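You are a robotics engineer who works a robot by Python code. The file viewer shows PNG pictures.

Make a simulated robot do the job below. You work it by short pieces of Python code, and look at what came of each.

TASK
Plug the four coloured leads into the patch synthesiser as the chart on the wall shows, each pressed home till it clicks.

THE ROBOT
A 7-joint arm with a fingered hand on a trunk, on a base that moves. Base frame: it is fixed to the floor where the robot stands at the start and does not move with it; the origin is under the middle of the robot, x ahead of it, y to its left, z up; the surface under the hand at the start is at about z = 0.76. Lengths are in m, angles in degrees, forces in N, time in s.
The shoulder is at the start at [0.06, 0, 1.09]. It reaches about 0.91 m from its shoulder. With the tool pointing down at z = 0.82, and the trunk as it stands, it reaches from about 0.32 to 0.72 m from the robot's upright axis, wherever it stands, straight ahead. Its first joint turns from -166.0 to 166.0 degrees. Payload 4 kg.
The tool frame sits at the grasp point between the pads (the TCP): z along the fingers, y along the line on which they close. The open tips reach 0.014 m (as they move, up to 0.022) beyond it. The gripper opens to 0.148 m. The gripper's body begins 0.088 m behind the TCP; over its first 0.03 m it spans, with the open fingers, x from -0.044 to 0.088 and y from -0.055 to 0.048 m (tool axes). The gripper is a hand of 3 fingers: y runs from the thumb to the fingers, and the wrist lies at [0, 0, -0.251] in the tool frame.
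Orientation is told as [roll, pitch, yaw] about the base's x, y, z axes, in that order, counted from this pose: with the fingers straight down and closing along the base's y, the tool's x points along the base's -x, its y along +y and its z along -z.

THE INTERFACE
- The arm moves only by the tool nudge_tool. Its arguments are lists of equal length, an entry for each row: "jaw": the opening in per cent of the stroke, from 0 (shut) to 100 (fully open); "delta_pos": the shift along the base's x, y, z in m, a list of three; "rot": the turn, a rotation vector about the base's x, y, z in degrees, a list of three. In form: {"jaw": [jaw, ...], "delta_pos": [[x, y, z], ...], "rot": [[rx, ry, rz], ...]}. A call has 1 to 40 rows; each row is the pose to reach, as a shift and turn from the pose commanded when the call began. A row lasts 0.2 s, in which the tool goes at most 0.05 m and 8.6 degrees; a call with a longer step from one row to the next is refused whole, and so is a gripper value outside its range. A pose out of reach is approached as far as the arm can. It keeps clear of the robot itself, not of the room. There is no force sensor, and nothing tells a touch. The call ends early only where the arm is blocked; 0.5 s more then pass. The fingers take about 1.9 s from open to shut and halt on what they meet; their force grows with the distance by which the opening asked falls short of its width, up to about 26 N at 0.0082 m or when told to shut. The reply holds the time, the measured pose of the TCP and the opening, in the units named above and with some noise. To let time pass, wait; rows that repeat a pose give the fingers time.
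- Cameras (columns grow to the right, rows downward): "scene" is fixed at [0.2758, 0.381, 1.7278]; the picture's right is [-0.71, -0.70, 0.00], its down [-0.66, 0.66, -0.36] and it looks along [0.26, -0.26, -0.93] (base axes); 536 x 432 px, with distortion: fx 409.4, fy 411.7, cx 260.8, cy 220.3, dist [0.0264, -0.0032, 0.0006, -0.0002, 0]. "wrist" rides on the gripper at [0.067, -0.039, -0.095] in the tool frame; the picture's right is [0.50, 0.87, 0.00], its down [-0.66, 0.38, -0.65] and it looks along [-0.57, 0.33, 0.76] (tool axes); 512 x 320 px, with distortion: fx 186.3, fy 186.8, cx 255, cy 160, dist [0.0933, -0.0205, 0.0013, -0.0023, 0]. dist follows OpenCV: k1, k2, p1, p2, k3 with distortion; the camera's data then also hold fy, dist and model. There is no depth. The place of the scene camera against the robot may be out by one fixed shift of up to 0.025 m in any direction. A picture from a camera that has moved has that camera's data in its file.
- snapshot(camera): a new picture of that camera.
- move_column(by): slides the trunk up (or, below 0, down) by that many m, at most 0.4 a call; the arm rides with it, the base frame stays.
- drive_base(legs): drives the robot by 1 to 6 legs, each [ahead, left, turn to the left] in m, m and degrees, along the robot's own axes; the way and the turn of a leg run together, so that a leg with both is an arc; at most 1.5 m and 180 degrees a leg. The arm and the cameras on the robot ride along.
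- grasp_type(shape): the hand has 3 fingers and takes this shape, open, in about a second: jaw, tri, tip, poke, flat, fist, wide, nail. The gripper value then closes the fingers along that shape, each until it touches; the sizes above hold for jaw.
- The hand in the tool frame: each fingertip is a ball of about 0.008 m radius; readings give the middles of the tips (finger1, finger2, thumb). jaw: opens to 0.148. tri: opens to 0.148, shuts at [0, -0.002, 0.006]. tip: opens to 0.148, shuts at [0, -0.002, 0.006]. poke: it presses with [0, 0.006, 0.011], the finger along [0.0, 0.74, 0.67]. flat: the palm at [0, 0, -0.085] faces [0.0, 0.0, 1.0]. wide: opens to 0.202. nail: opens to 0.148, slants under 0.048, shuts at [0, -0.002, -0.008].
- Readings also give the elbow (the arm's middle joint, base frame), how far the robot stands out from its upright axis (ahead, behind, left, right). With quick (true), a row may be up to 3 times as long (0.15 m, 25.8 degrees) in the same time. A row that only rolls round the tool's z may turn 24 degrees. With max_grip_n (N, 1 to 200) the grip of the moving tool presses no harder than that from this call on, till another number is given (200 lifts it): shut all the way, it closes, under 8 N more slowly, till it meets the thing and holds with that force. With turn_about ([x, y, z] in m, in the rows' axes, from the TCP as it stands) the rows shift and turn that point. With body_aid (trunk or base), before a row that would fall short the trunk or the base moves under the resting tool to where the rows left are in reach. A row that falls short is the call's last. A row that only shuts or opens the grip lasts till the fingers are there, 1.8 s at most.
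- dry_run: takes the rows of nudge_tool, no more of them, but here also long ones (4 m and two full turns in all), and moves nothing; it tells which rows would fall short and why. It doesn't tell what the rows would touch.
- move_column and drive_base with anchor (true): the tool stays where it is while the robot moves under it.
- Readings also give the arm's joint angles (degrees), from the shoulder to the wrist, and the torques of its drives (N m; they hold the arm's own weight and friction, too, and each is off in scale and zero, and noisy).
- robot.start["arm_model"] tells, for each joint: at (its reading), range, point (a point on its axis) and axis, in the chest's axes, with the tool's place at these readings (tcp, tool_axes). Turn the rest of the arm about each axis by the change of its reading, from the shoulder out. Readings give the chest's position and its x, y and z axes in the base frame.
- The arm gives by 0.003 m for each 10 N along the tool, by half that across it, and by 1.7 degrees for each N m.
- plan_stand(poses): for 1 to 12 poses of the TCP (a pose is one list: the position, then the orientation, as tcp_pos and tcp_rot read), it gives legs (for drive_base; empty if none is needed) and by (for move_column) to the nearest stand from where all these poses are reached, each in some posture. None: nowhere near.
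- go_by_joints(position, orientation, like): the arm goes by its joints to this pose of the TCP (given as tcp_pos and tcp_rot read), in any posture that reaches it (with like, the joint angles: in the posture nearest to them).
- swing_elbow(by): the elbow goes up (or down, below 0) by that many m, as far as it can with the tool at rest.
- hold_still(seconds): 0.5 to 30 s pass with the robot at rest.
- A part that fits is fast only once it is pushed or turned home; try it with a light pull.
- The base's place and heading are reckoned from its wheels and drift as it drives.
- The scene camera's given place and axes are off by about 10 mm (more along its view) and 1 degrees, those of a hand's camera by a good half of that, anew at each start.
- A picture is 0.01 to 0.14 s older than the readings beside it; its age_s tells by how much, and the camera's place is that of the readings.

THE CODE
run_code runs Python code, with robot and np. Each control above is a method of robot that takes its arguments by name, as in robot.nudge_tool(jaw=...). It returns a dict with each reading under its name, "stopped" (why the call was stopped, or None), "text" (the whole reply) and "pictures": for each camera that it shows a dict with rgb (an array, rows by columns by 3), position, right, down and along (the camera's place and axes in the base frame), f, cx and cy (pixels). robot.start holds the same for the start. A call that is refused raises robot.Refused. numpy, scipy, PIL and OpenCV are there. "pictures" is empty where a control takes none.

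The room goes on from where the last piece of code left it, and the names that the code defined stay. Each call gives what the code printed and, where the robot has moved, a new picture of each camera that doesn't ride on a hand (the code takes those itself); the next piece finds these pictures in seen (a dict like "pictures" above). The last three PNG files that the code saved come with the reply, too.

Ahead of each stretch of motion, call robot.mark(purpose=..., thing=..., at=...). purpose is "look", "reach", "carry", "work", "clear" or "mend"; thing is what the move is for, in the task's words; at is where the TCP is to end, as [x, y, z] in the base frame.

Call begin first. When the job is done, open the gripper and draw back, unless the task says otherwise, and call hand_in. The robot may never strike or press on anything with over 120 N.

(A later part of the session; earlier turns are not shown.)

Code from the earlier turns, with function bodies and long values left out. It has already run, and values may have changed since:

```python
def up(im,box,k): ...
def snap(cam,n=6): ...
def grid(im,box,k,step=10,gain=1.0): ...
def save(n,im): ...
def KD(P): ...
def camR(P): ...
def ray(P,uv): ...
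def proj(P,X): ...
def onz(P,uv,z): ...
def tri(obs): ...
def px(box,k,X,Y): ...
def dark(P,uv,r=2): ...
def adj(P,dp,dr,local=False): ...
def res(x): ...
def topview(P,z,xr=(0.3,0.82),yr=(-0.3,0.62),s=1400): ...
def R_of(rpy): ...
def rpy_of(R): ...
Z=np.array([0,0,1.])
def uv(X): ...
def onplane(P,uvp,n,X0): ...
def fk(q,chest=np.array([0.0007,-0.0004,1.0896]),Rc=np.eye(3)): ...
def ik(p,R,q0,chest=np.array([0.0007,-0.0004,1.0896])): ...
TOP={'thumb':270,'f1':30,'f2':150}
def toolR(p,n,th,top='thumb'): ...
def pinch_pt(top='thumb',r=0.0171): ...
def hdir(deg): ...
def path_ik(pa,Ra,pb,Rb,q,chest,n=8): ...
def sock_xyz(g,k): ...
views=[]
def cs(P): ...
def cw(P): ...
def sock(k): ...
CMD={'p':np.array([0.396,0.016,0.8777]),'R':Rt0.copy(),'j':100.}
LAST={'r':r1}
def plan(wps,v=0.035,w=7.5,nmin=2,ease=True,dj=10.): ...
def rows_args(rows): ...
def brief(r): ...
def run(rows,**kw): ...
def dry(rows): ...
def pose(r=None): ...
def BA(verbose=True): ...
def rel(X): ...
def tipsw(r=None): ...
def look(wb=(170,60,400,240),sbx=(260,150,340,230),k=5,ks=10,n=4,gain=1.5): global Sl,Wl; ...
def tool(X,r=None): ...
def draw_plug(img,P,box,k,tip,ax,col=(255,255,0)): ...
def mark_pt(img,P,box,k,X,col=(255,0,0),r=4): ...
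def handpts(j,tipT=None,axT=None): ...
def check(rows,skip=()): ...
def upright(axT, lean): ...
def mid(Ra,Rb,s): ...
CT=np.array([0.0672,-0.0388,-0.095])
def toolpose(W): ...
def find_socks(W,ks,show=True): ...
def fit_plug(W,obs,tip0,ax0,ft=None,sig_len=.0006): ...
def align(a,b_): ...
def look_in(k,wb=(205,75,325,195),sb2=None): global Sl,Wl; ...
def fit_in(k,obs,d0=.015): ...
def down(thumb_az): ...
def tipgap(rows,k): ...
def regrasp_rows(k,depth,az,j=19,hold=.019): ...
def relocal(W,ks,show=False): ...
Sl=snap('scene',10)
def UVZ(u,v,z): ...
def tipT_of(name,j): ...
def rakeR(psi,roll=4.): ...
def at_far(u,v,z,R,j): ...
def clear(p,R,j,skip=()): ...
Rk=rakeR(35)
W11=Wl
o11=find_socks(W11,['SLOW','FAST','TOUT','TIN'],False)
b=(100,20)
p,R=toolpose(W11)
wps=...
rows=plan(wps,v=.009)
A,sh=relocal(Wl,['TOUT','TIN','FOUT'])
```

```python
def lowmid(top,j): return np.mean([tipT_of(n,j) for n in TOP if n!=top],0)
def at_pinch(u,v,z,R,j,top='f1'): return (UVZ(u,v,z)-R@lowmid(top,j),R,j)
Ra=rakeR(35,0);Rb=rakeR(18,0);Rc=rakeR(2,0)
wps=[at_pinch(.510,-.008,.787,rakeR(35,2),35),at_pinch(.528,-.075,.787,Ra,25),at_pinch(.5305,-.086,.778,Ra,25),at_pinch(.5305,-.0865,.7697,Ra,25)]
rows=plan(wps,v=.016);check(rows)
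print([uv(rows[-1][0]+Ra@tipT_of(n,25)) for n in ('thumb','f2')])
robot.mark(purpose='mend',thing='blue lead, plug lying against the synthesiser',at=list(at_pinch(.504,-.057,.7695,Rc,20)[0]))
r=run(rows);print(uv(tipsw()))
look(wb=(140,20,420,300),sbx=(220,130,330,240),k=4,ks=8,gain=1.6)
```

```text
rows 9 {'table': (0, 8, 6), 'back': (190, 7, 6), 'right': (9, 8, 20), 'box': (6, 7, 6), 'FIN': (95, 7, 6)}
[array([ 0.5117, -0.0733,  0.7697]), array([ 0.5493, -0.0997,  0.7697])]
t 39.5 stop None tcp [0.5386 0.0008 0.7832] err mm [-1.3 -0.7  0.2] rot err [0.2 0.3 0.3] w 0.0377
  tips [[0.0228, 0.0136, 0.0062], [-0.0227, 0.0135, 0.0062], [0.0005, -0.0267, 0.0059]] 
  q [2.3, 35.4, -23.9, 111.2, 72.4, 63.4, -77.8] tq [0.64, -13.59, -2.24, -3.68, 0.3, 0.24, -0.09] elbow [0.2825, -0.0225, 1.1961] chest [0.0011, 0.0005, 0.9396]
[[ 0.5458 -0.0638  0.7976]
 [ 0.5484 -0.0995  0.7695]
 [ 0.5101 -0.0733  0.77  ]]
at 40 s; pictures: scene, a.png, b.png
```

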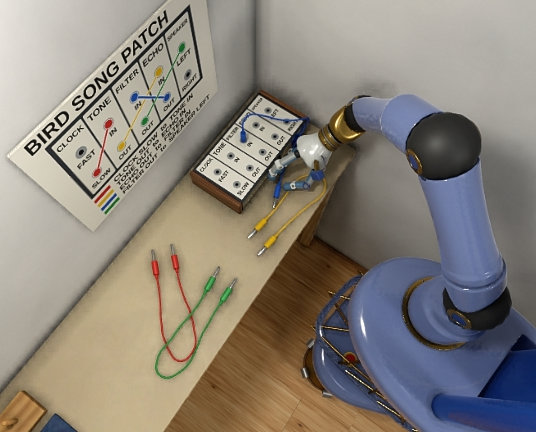

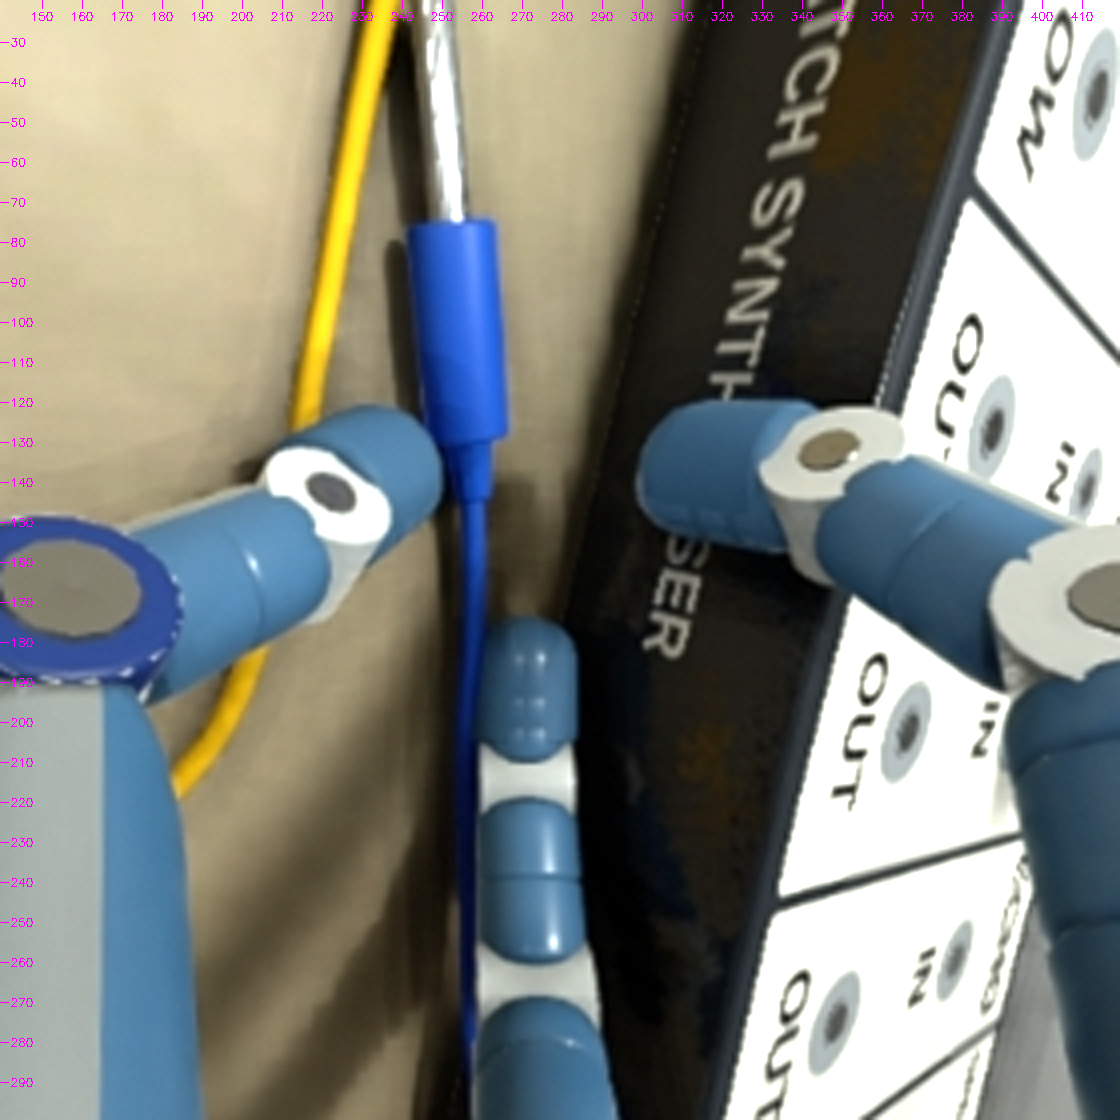

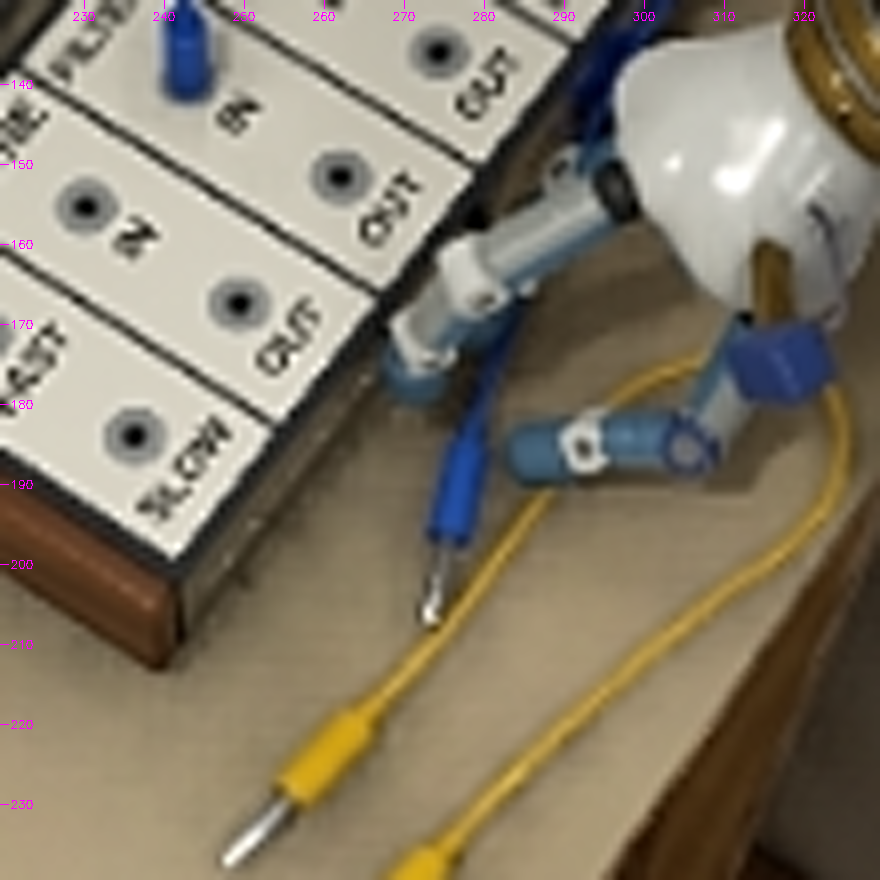

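```python
wps=[at_pinch(.518,-.072,.7695,rakeR(24,0),25),at_pinch(.508,-.061,.7695,rakeR(11,0),22),at_pinch(.5035,-.057,.7695,rakeR(0,0),21)]
rows=plan(wps,v=.009,w=6);check(rows)
robot.mark(purpose='reach',thing='blue lead, second plug',at=list(wps[-1][0]))
r=run(rows);print(uv(tipsw()))
look(wb=(170,40,400,260),sbx=(240,140,330,230),k=5,ks=9,gain=1.6)
```

```text
rows 8 {'table': (0, 5, 6), 'back': (190, 7, 9), 'right': (5, 5, 20), 'box': (6, 7, 9), 'FIN': (95, 7, 9)}
t 41.6 stop None tcp [0.5057 0.0254 0.783 ] err mm [ 0.1 -0.6  1.3] rot err [0.1 0.1 0.2] w 0.0304
  tips [[0.021, 0.0129, 0.0065], [-0.0202, 0.0122, 0.0063], [-0.0002, -0.021, 0.0044]] 
  q [3.0, 42.8, -20.0, 95.5, 51.9, 80.2, -87.0] tq [0.53, -13.26, -2.01, -3.11, -0.54, 0.05, -0.08] elbow [0.3145, -0.0269, 1.163] chest [0.001, 0.0005, 0.9396]
[[ 0.5042 -0.0311  0.7959]
 [ 0.5242 -0.0567  0.7704]
 [ 0.4854 -0.0576  0.7724]]
at 42 s; pictures: scene, a.png, b.png
```

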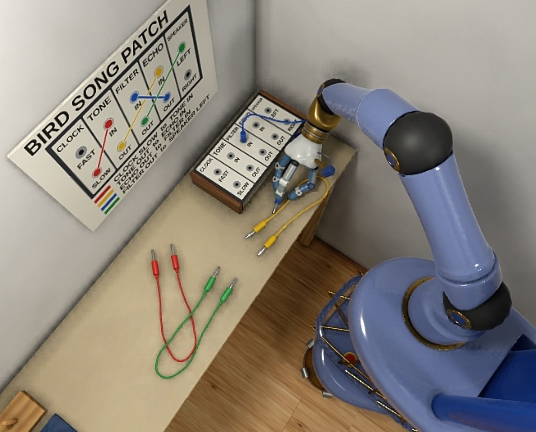

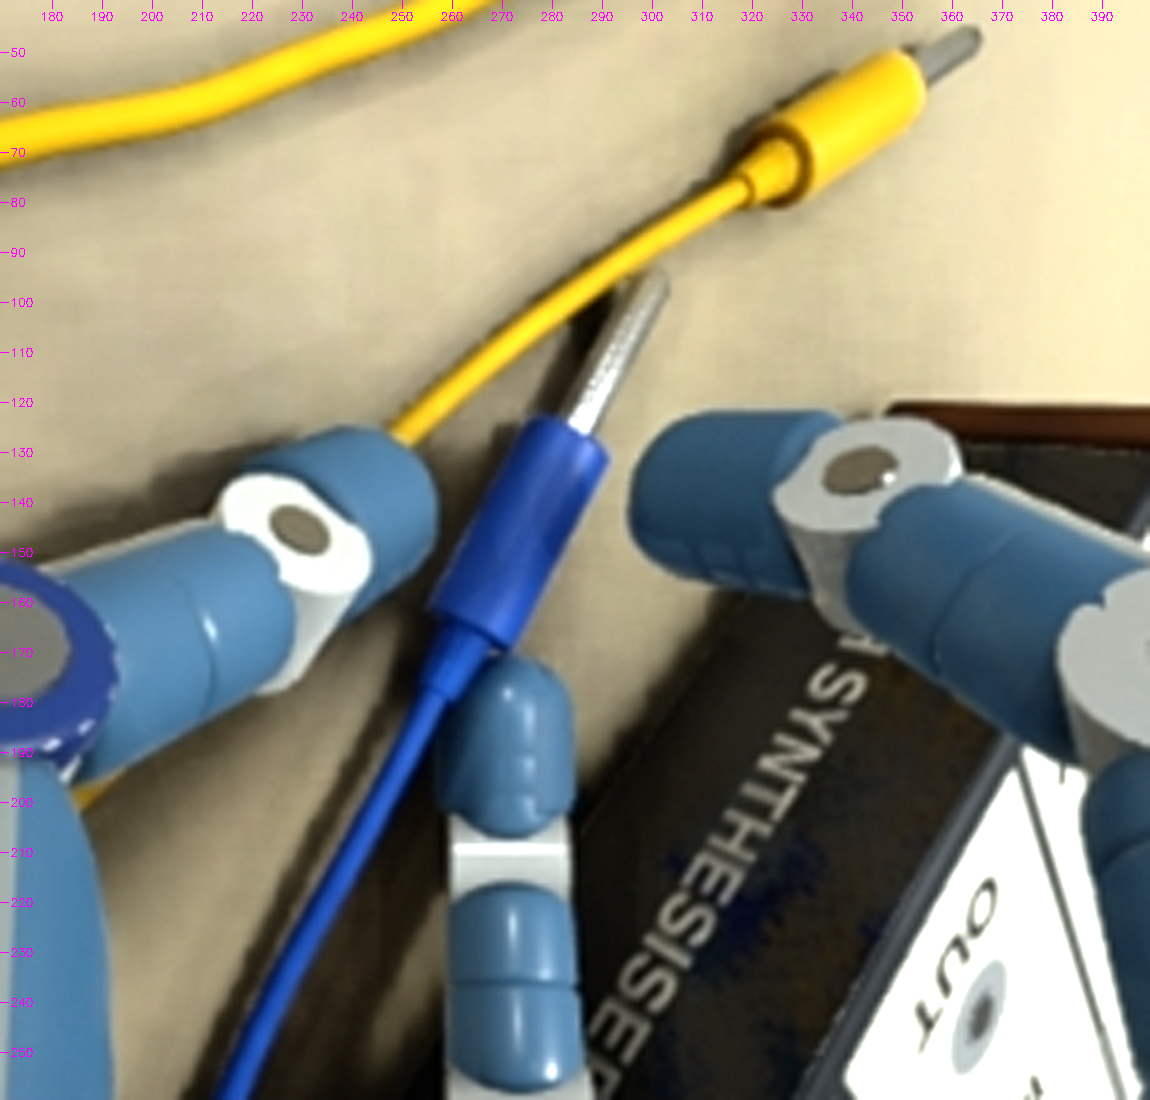

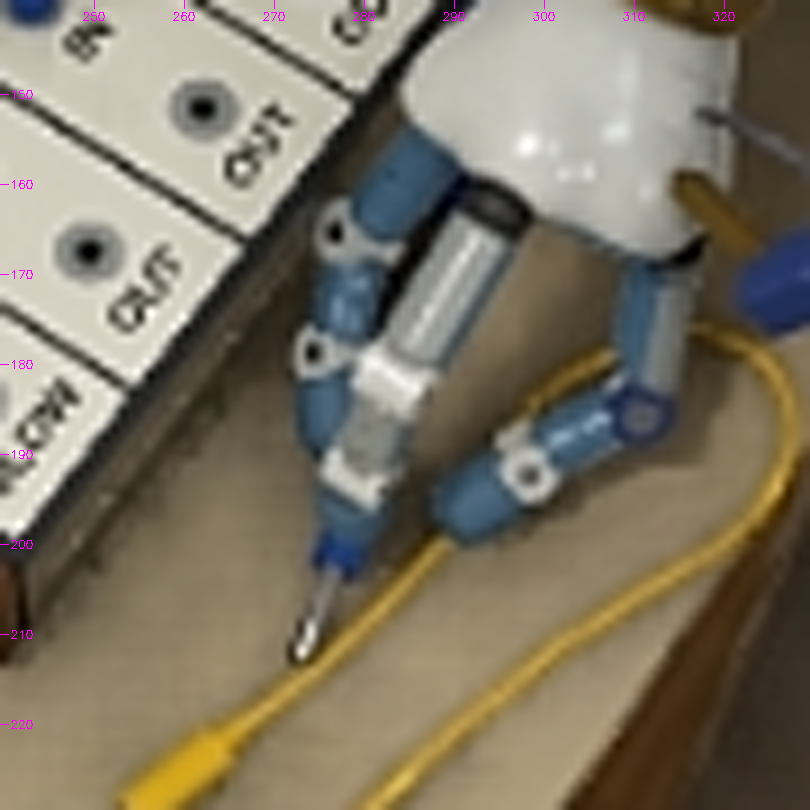

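```python
A=cw(Wl);b=(170,40);p,R=toolpose(Wl)
X=onz(A,[px(b,5,*q) for q in [(660,272),(566,440),(472,627)]],.767);print('plug',uv(X))
print('yellow',uv(onz(A,[px(b,5,*q) for q in [(700,212),(560,312),(410,430),(95,797)]],.7623)))
print('tips',uv(p+np.array(LAST['r']['fingertips'])@R.T),'pic-cmd',uv(p-CMD['p']))
```

```text
plug [[ 0.4972  0.0069  0.767 ]
 [ 0.5041 -0.0226  0.767 ]
 [ 0.5129 -0.0525  0.767 ]]
yellow [[ 0.4986  0.0244  0.7623]
 [ 0.4916 -0.0094  0.7623]
 [ 0.4865 -0.0408  0.7623]
 [ 0.4892 -0.1013  0.7623]]
tips [[ 0.5049 -0.0307  0.7949]
 [ 0.5249 -0.0561  0.7695]
 [ 0.4862 -0.0572  0.7715]] pic-cmd [ 0.0008 -0.0001  0.0004]
at 42 s; pictures: none, as the robot has not moved
```

```python
Rc=rakeR(0,0)
rows=[at_pinch(.5065,-.055,.7725,Rc,21),at_pinch(.5065,-.047,.7725,Rc,21),at_pinch(.5065,-.0425,.7715,Rc,18),at_pinch(.5065,-.042,.7690,Rc,15)]
pz=at_pinch(.5065,-.042,.7688,Rc,9)[0]
rows+=[(pz,Rc,9.),(pz,Rc,9.)];check(rows)
r=run(rows,max_grip_n=4);print(uv(tipsw()))
look(wb=(190,70,350,220),sbx=(240,140,330,230),k=7,ks=9,gain=1.6)
```

```text
rows 6 {'table': (-1, 4, 6), 'back': (187, 0, 9), 'right': (8, 0, 20), 'box': (3, 0, 9), 'FIN': (92, 0, 9)}
t 43.8 stop None tcp [0.5051 0.0372 0.7801] err mm [-1.6 -0.9  2.2] rot err [0.1 0.5 0.2] w 0.019
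  tips [[0.0121, 0.0061, 0.0044], [-0.0126, 0.0078, 0.0047], [0.0, -0.0149, 0.005]] 
  q [1.0, 42.9, -20.9, 96.3, 53.1, 79.7, -86.8] tq [-0.4, -14.19, -1.64, -4.26, 0.64, -0.57, -0.17] elbow [0.3118, -0.0185, 1.1617] chest [-0.0002, 0.0004, 0.9398]
[[ 0.504  -0.0287  0.7866]
 [ 0.5178 -0.043   0.7717]
 [ 0.4918 -0.0431  0.7714]]
at 44 s; pictures: scene, a.png, b.png
```

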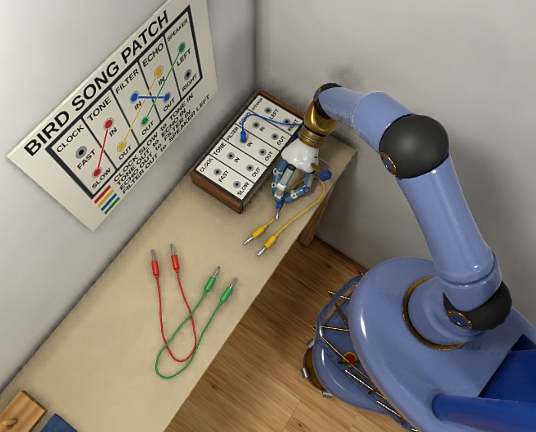

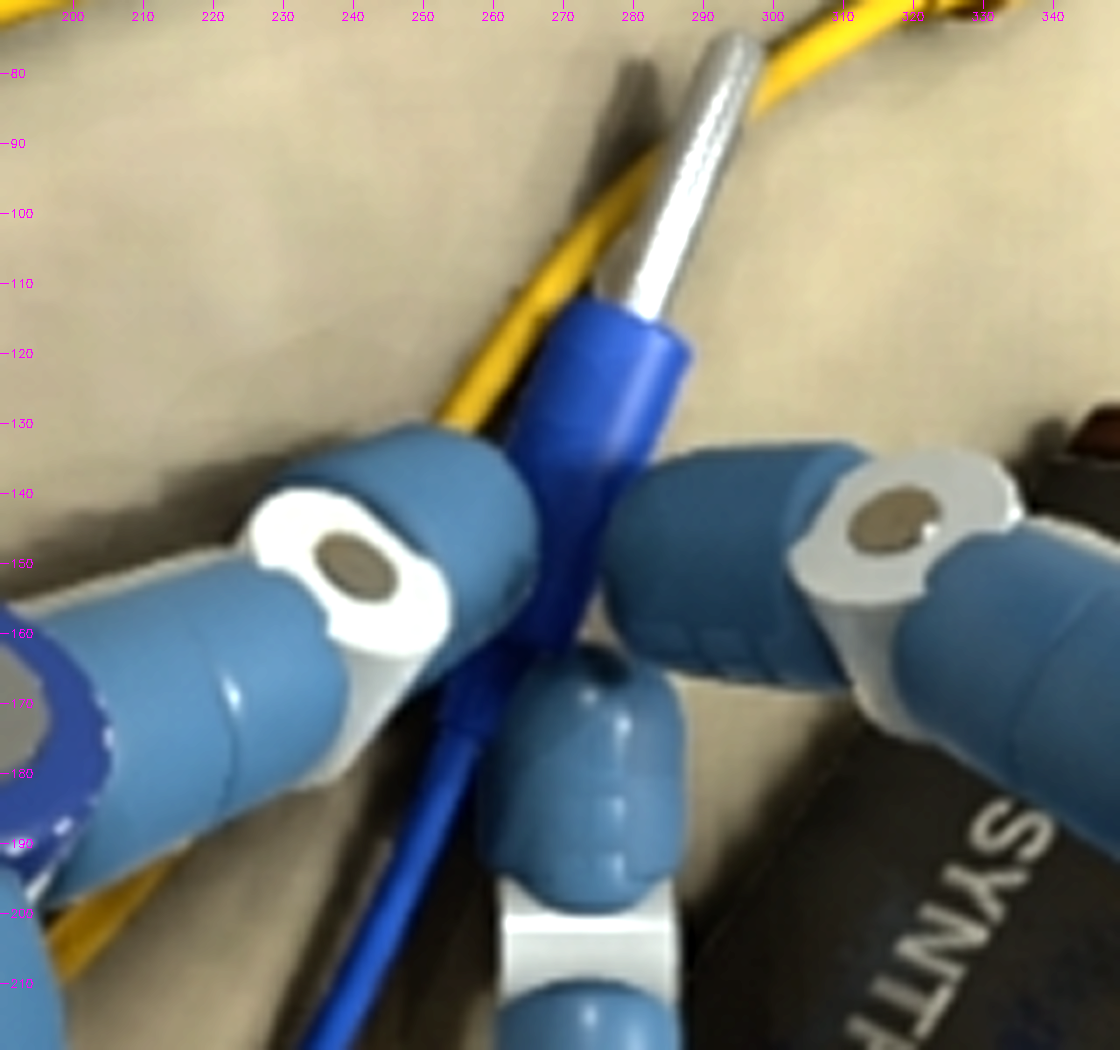

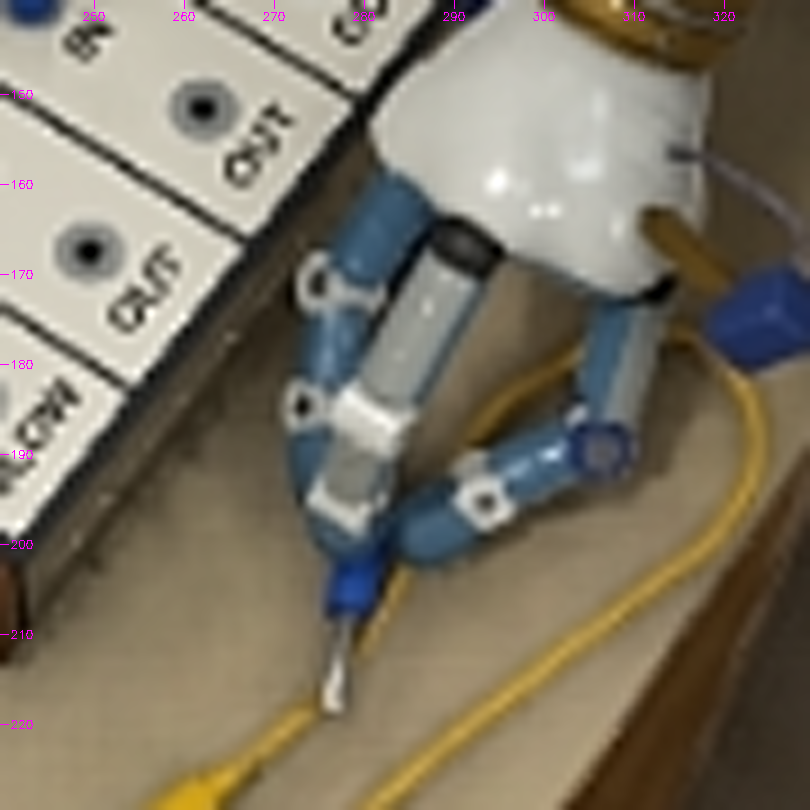

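```python
A=cw(Wl);b=(190,70);p,R=toolpose(Wl)
X=onz(A,[px(b,7,*q) for q in [(742,32),(633,340),(512,640),(465,735)]],.767);print('plug',uv(X))
print('yellow',uv(onz(A,[px(b,7,*q) for q in [(800,70),(620,200),(530,310),(462,420),(100,930)]],.7623)))
print('tips',uv(p+np.array(LAST['r']['fingertips'])@R.T),'pic-cmd',uv(p-CMD['p']))
X,e=tri([(A,px(b,7,738,55)),(cs(Sl),px((240,140),9,335,697))]);print(uv(X),e)
```

```text
plug [[ 0.481   0.0175  0.767 ]
 [ 0.495  -0.0112  0.767 ]
 [ 0.5075 -0.041   0.767 ]
 [ 0.5105 -0.051   0.767 ]]
yellow [[ 0.4916  0.0282  0.7623]
 [ 0.486  -0.0011  0.7623]
 [ 0.4868 -0.0168  0.7623]
 [ 0.4893 -0.0297  0.7623]
 [ 0.4967 -0.0858  0.7623]]
tips [[ 0.5036 -0.0283  0.7857]
 [ 0.5174 -0.0425  0.7709]
 [ 0.4914 -0.0428  0.7705]] pic-cmd [-0.0021 -0.0003  0.0014]
[0.481  0.0111 0.7717] [array([0.7, 1.6]), array([0.3, 0.3])]
at 44 s; pictures: none, as the robot has not moved
```

```python
wps=[at_pinch(.507,-.041,.776,rakeR(3,0),9),at_pinch(.513,-.036,.777,rakeR(22,0),9),at_pinch(.515,-.035,.7705,rakeR(32,0),9)]
rows=plan(wps,v=.008,w=7);check(rows)
robot.mark(purpose='mend',thing='blue lead, second plug',at=list(wps[-1][0]))
r=run(rows);print(uv(tipsw()))
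look(wb=(190,70,350,220),sbx=(240,140,330,230),k=7,ks=9,gain=1.6)
```

```text
rows 7 {'table': (1, 6, 6), 'back': (190, 0, 9), 'right': (18, 0, 20), 'box': (6, 0, 9), 'FIN': (96, 0, 9)}
t 45.8 stop None tcp [0.5135 0.0448 0.781 ] err mm [-1.2 -1.5  1.4] rot err [ 0.1  0.2 -0. ] w 0.0139
  tips [[0.0129, 0.0071, 0.0055], [-0.0114, 0.0079, 0.0068], [-0.0005, -0.0156, 0.0061]] 
  q [-0.6, 32.0, -21.0, 118.1, 74.1, 59.2, -80.9] tq [-0.52, -12.92, -1.36, -3.63, 0.06, 0.43, 0.0] elbow [0.2692, -0.0093, 1.2109] chest [0.0001, 0.0004, 0.9399]
[[ 0.5216 -0.0229  0.7875]
 [ 0.5252 -0.0413  0.772 ]
 [ 0.5022 -0.0294  0.7709]]
at 46 s; pictures: scene, a.png, b.png
```

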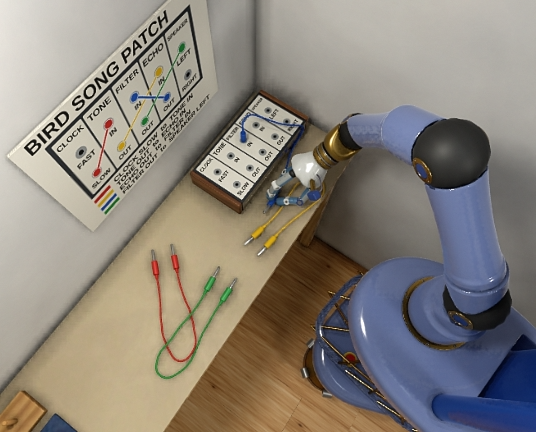

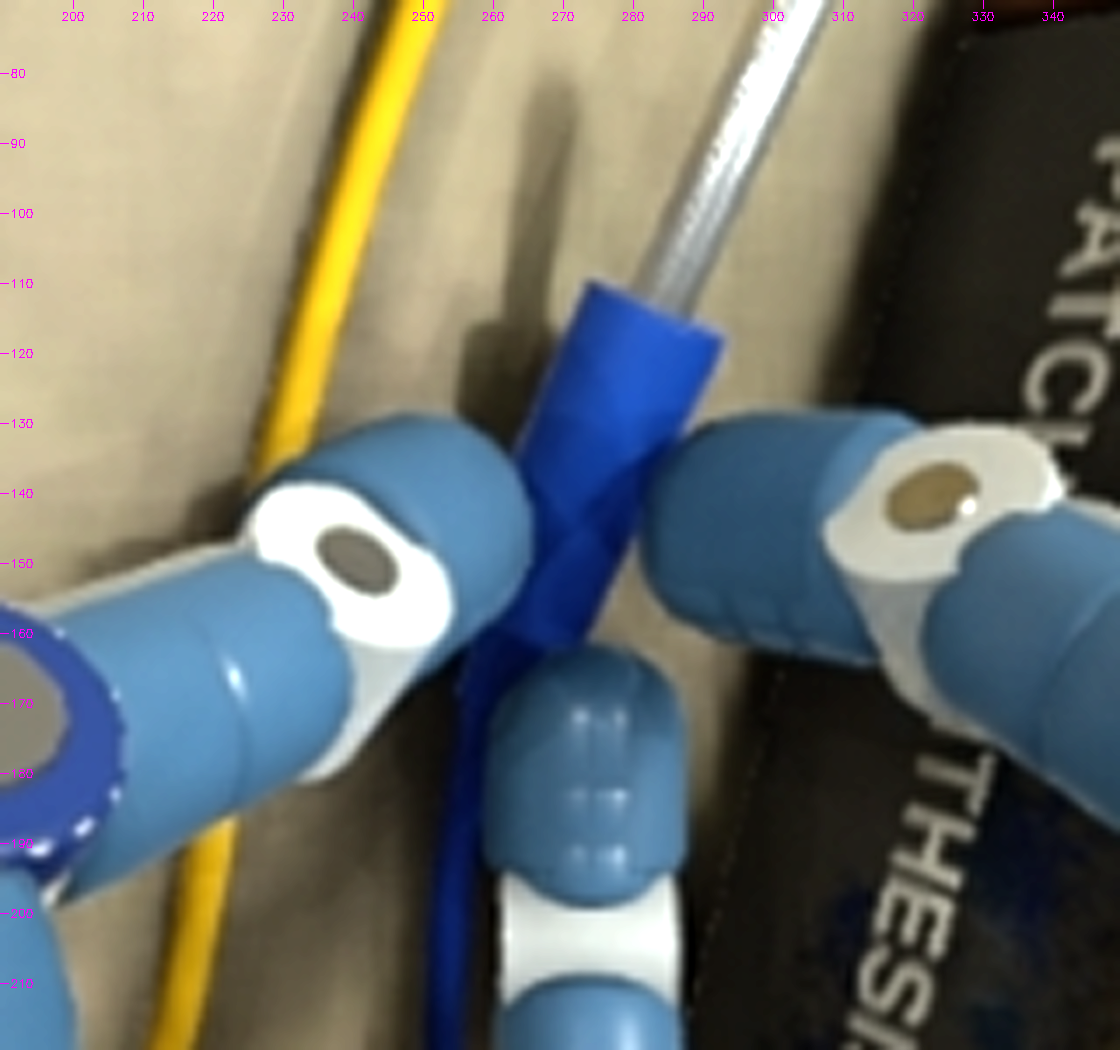

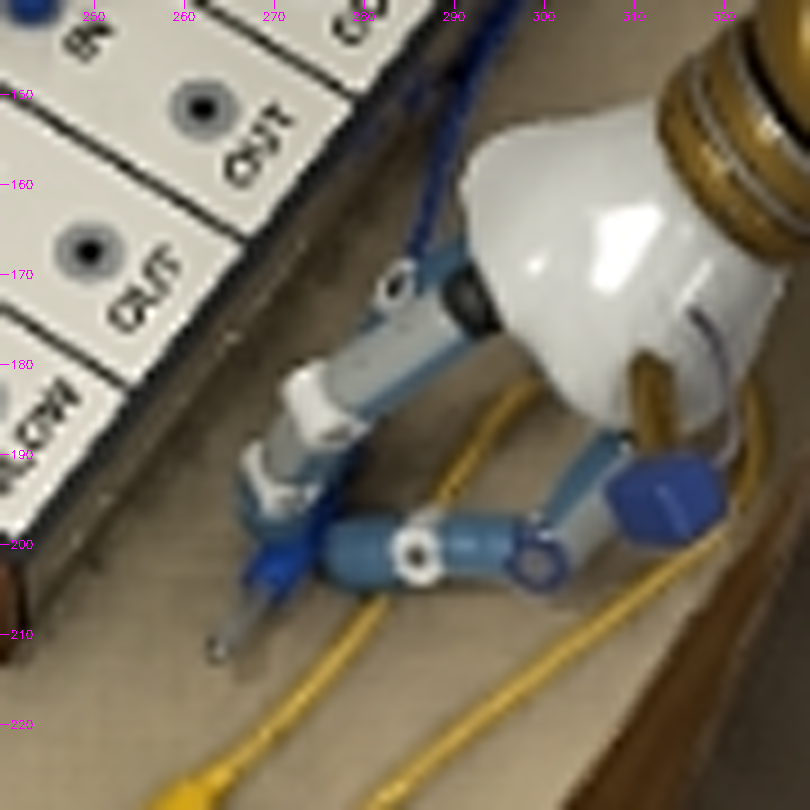

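```python
rows=[at_pinch(.515,-.035,.7710,rakeR(32,0),20),at_pinch(.515,-.035,.7725,rakeR(25,0),20),at_pinch(.515,-.035,.7730,rakeR(18,0),20),at_pinch(.515,-.035,.7730,rakeR(11,0),20)]
check(rows);r=run(rows);print(uv(tipsw()))
look(wb=(190,50,350,220),sbx=(240,140,330,230),k=6,ks=9,gain=1.6)
```

```text
rows 4 {'table': (2, 0, 6), 'back': (188, 3, 9), 'right': (31, 3, 20), 'box': (4, 3, 9), 'FIN': (93, 3, 9)}
t 47.2 stop None tcp [0.514  0.0494 0.7844] err mm [-0.4  0.1 -0.6] rot err [-0.2  0.2  0.2] w 0.0294
  tips [[0.0191, 0.011, 0.0061], [-0.0199, 0.0108, 0.0057], [0.0001, -0.0236, 0.005]] 
  q [-0.3, 38.5, -21.1, 103.5, 59.6, 72.6, -82.7] tq [-0.18, -14.72, -1.68, -4.45, 0.44, 0.56, -0.11] elbow [0.2968, -0.0103, 1.1845] chest [-0.0, 0.0005, 0.9393]
[[ 0.5192 -0.0111  0.7956]
 [ 0.5336 -0.0386  0.772 ]
 [ 0.4944 -0.0316  0.7727]]
at 47 s; pictures: scene, a.png, b.png
```

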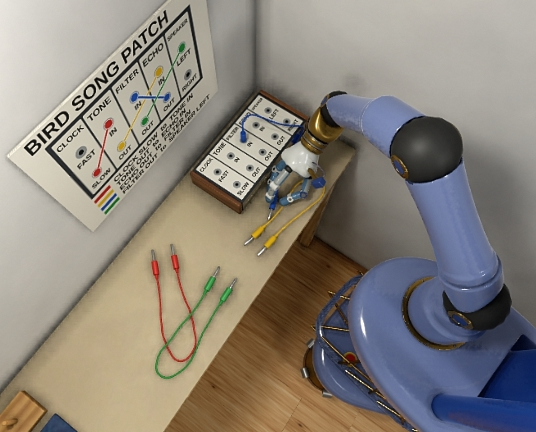

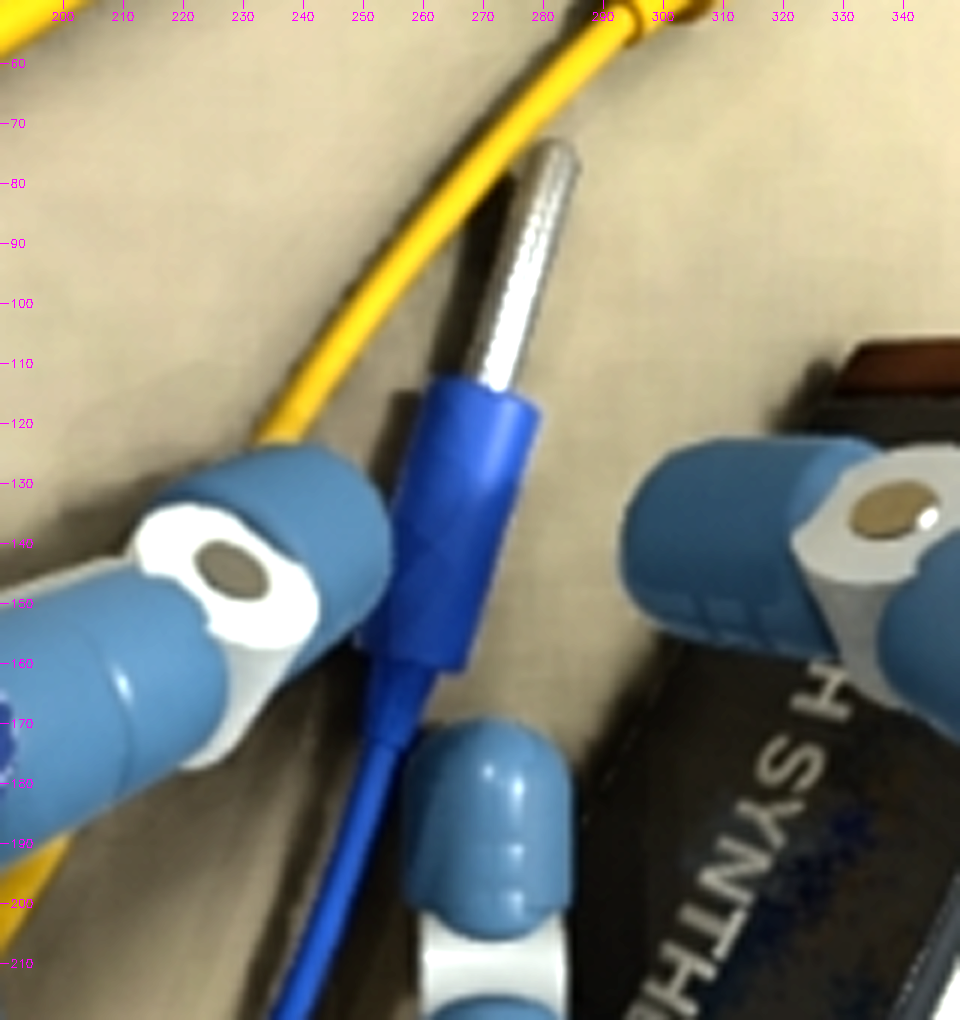

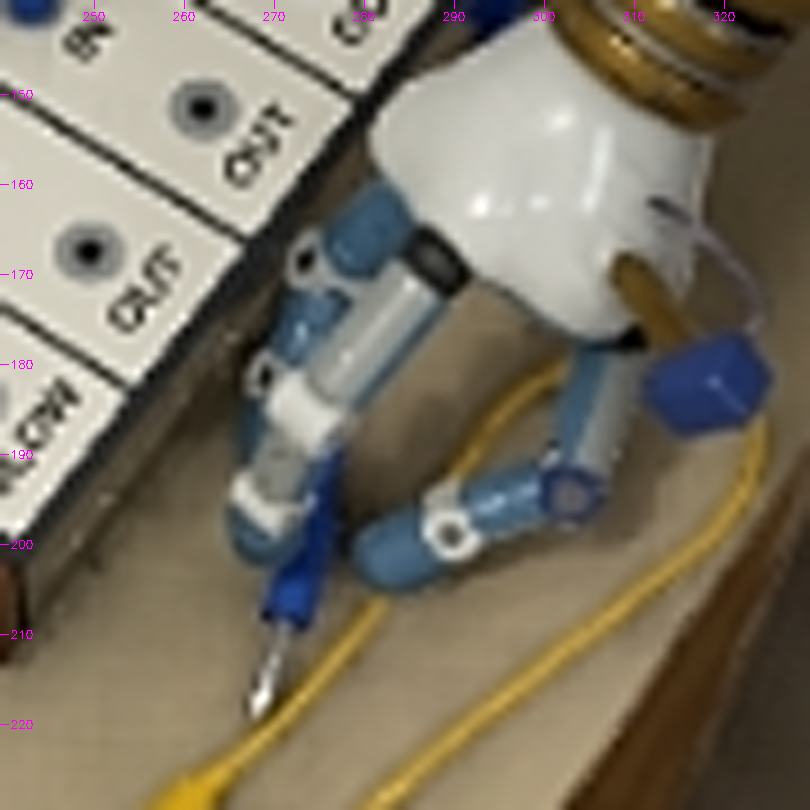

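```python
A=cw(Wl);b=(190,50);p,R=toolpose(Wl)
X=onz(A,[px(b,6,*q) for q in [(558,140),(487,398),(410,657),(385,742),(290,1010)]],.767);print('plug',uv(X))
print('yellow',uv(onz(A,[px(b,6,*q) for q in [(540,95),(440,220),(350,330),(280,435),(30,885)]],.7623)))
print('tips',uv(p+np.array(LAST['r']['fingertips'])@R.T),'pic-cmd',uv(p-CMD['p']))
for psi,u in [(0,.508),(-3,.506),(-6,.505),(-9,.503)]:
    print(psi,u,end=' ');check([at_pinch(u,-.018,.769,rakeR(psi,0),14)])
```

```text
plug [[ 0.4961  0.0254  0.767 ]
 [ 0.5066 -0.0024  0.767 ]
 [ 0.5168 -0.0322  0.767 ]
 [ 0.5203 -0.042   0.767 ]
 [ 0.5288 -0.0737  0.767 ]]
yellow [[ 0.4937  0.0305  0.7623]
 [ 0.4915  0.01    0.7623]
 [ 0.4895 -0.0072  0.7623]
 [ 0.4894 -0.0216  0.7623]
 [ 0.494  -0.0743  0.7623]]
tips [[ 0.5184 -0.0119  0.795 ]
 [ 0.5327 -0.0394  0.7714]
 [ 0.4935 -0.0323  0.772 ]] pic-cmd [-0.0012 -0.0005 -0.0012]
0 0.508 rows 1 {'table': (0, 0, 6), 'back': (187, 0, 9), 'right': (43, 0, 20), 'box': (3, 0, 9), 'FIN': (98, 0, 9)}
-3 0.506 rows 1 {'table': (0, 0, 6), 'back': (187, 0, 9), 'right': (43, 0, 20), 'box': (3, 0, 9), 'FIN': (97, 0, 18)}
-6 0.505 rows 1 {'table': (0, 0, 6), 'back': (183, 0, 20), 'right': (44, 0, 20), 'box': (2, 0, 9), 'FIN': (93, 0, 18)}
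-9 0.503 rows 1 {'table': (0, 0, 6), 'back': (176, 0, 20), 'right': (45, 0, 20), 'box': (2, 0, 9), 'FIN': (91, 0, 18)}
at 47 s; pictures: none, as the robot has not moved
```

```python
rows=[at_pinch(.515,-.027,.7740,rakeR(10,0),20),at_pinch(.5145,-.020,.7738,rakeR(7,0),17.5),at_pinch(.5135,-.019,.7698,rakeR(5,0),17.5),at_pinch(.512,-.0185,.7688,rakeR(2,0),14)]
pz=at_pinch(.5105,-.0185,.7683,rakeR(0,0),9)
rows+=[pz,pz];check(rows)
robot.mark(purpose='reach',thing='blue lead, second plug',at=list(pz[0]))
r=run(rows,max_grip_n=4);print(uv(tipsw()))
look(wb=(190,70,350,220),sbx=(240,140,330,230),k=7,ks=9,gain=1.6)
```

```text
rows 6 {'table': (-1, 4, 6), 'back': (185, 3, 9), 'right': (38, 0, 20), 'box': (1, 3, 9), 'FIN': (94, 0, 9)}
t 48.8 stop None tcp [0.506  0.0616 0.7763] err mm [-1.  -0.4 -1.1] rot err [-0.2  0.1 -0.1] w 0.0198
  tips [[0.0108, 0.0055, 0.0029], [-0.0122, 0.008, 0.0053], [0.0, -0.0155, 0.0038]] 
  q [-0.8, 41.8, -19.3, 98.2, 54.2, 76.8, -85.5] tq [-0.07, -14.11, -1.77, -4.27, 0.23, -0.11, -0.03] elbow [0.3074, -0.0089, 1.168] chest [-0.0001, 0.0004, 0.9393]
[[ 0.5088 -0.0068  0.7828]
 [ 0.5224 -0.0184  0.7679]
 [ 0.496  -0.0202  0.7682]]
at 49 s; pictures: scene, a.png, b.png
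```

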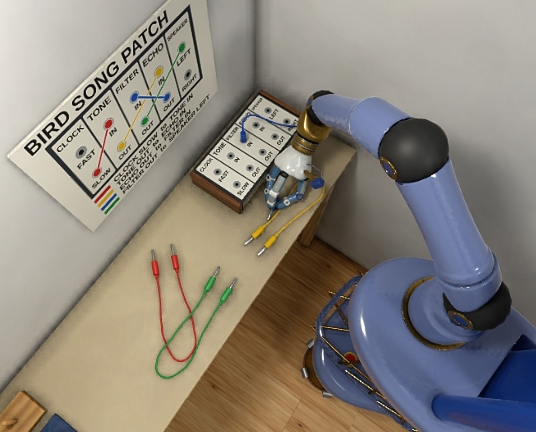

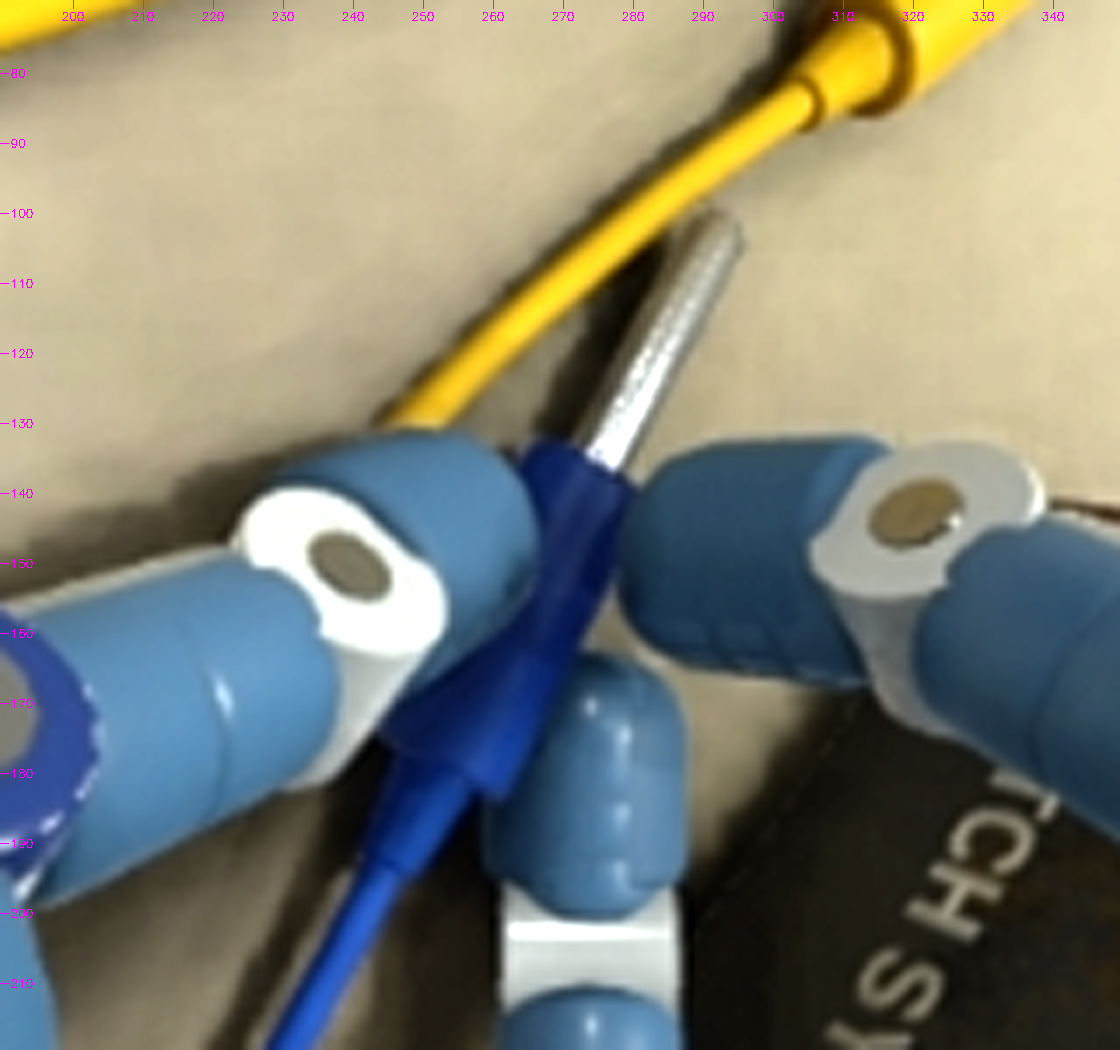

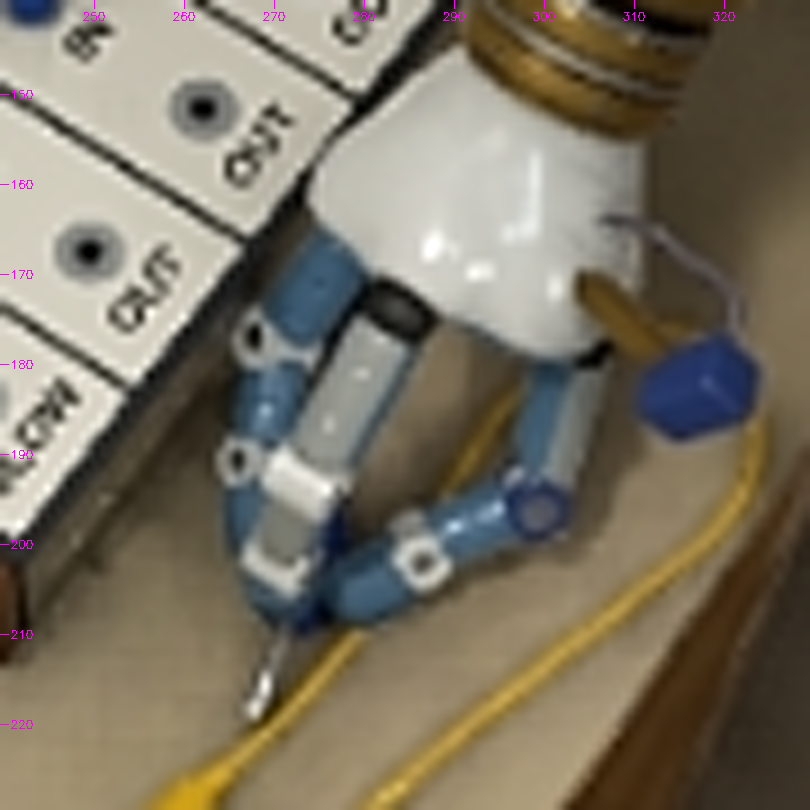

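```python
A=cw(Wl);b=(190,70);p,R=toolpose(Wl)
X=onz(A,[px(b,7,*q) for q in [(716,236),(443,762)]],.7668);print(uv(X),np.linalg.norm(X[0]-X[1]))
axT=R.T@(X[0]-X[1]);axT/=np.linalg.norm(axT);tipT=R.T@(X[0]-p)+axT*.003;print(tipT,axT)
def carry_rows(k,lean,h=.015,lift=.04,zmid=.90,v=.03,w=7.5,via=None):
    Ri=upright(axT,lean);ti=sock(k)+Z*h-Ri@tipT;j=CMD['j']
    pm=(CMD['p']+ti)/2 if via is None else np.array(via,float);pm[2]=zmid
    return plan([(CMD['p']+Z*lift,mid(CMD['R'],Ri,.06),j),(pm,mid(CMD['R'],Ri,.55),j),(ti+Z*.012,mid(CMD['R'],Ri,.97),j),(ti,Ri,j)],v=v,w=w)
def simq(rows):
    q=np.radians(LAST['r']['joint angles']);ch=np.array(LAST['r']['chest position'])
    for p,R,j in rows[::2]+rows[-1:]: q,e=ik(p,R,q,ch)
    return np.degrees(q).round()
for lean in (200,185,170,155):
    rows=carry_rows('EOUT',lean);print(lean,end=' ');check(rows);print('   ',simq(rows),'cam uv',uv(rows[-1][0]+rows[-1][1]@CT))
```

```text
[[ 0.4988  0.0273  0.7668]
 [ 0.5148 -0.0305  0.7668]] 0.05996230641773993
[0.0273 0.0029 0.0413] [0.724  0.111  0.6808]
200 rows 17 {'table': (12, 0, 12), 'back': (140, 15, 6), 'right': (37, 16, 21), 'box': (1, 0, 9), 'FIN': (63, 16, 6)}
    [  63.   27.   55.  117.   36.   10. -172.] cam uv [ 0.4904 -0.2204  0.8984]
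185 rows 16 {'table': (12, 0, 12), 'back': (137, 14, 6), 'right': (45, 0, 20), 'box': (1, 0, 9), 'FIN': (61, 15, 6)}
    [  51.   20.   46.  122.   39.   -2. -156.] cam uv [ 0.4761 -0.1893  0.8984]
170 rows 16 {'table': (11, 0, 12), 'back': (134, 14, 6), 'right': (45, 0, 20), 'box': (1, 0, 9), 'FIN': (59, 15, 6)}
    [-17.  15. -22. 122.  -2.  -3. -89.] cam uv [ 0.4703 -0.1555  0.8984]
155 rows 15 {'table': (12, 0, 12), 'back': (129, 12, 9), 'right': (46, 0, 20), 'box': (2, 0, 9), 'FIN': (58, 14, 6)}
    [-13.  16.  -9. 119. -84.  19.   7.] cam uv [ 0.4735 -0.1214  0.8984]
at 49 s; pictures: none, as the robot has not moved
```

```python
rows=carry_rows('EOUT',150,zmid=.885);check(rows);print([(uv(p+R@tipT)[[0,2]]).round(3).tolist() for p,R,j in rows])
robot.mark(purpose='carry',thing='blue lead, second plug to ECHO OUT',at=list(rows[-1][0]-Z*.024))
r=run(rows)
def look_in(k,wb=(215,65,335,205),kk=7):
    global Wl,Sl,WB,SB
    Wl=snap('wrist',4);Sl=snap('scene',6);p,R=toolpose(Wl);WB=wb
    im=grid(Wl['rgb'],wb,kk,gain=1.35);raw=im.copy();draw_plug(im,cw(Wl),wb[:2],kk,p+R@tipT,R@axT);mark_pt(im,cw(Wl),wb[:2],kk,sock(k));save('a.png',np.hstack([raw,im]))
    save('b.png',grid(Wl['rgb'],(0,0,512,320),2,step=40,gain=1.2))
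    print('axis',R@axT,'tip-sock mm',((p+R@tipT-sock(k))*1000).round(1),'pic-cmd',((p-CMD['p'])*1000).round(1))
look_in('EOUT')
```

```text
rows 15 {'table': (12, 0, 12), 'back': (126, 12, 9), 'right': (46, 0, 20), 'box': (2, 0, 9), 'FIN': (58, 14, 6)}
[[0.499, 0.778], [0.499, 0.799], [0.501, 0.811], [0.505, 0.821], [0.513, 0.829], [0.522, 0.836], [0.532, 0.84], [0.542, 0.841], [0.552, 0.841], [0.563, 0.84], [0.576, 0.84], [0.587, 0.84], [0.596, 0.841], [0.6, 0.841], [0.601, 0.83]]
t 52.4 stop None tcp [ 0.6083 -0.0475  0.8785] err mm [0.2 1.2 0.4] rot err [ 0.1  0.1 -0.3] w 0.0126
  tips [[0.0124, 0.0072, 0.0054], [-0.0129, 0.0083, 0.0061], [0.0001, -0.0136, 0.0059]] 
  q [-55.4, 29.6, -60.2, 117.2, -12.3, 7.4, -48.6] tq [0.48, -9.82, -4.02, -5.47, -0.03, -0.63, -0.05] elbow [0.1882, 0.1305, 1.2233] chest [0.0002, 0.0006, 0.9394]
axis [-0.0019  0.0018 -1.    ] tip-sock mm [-0.8 -0.9 13.6] pic-cmd [-0.6 -0.9 -1.4]
at 52 s; pictures: scene, a.png, b.png
```

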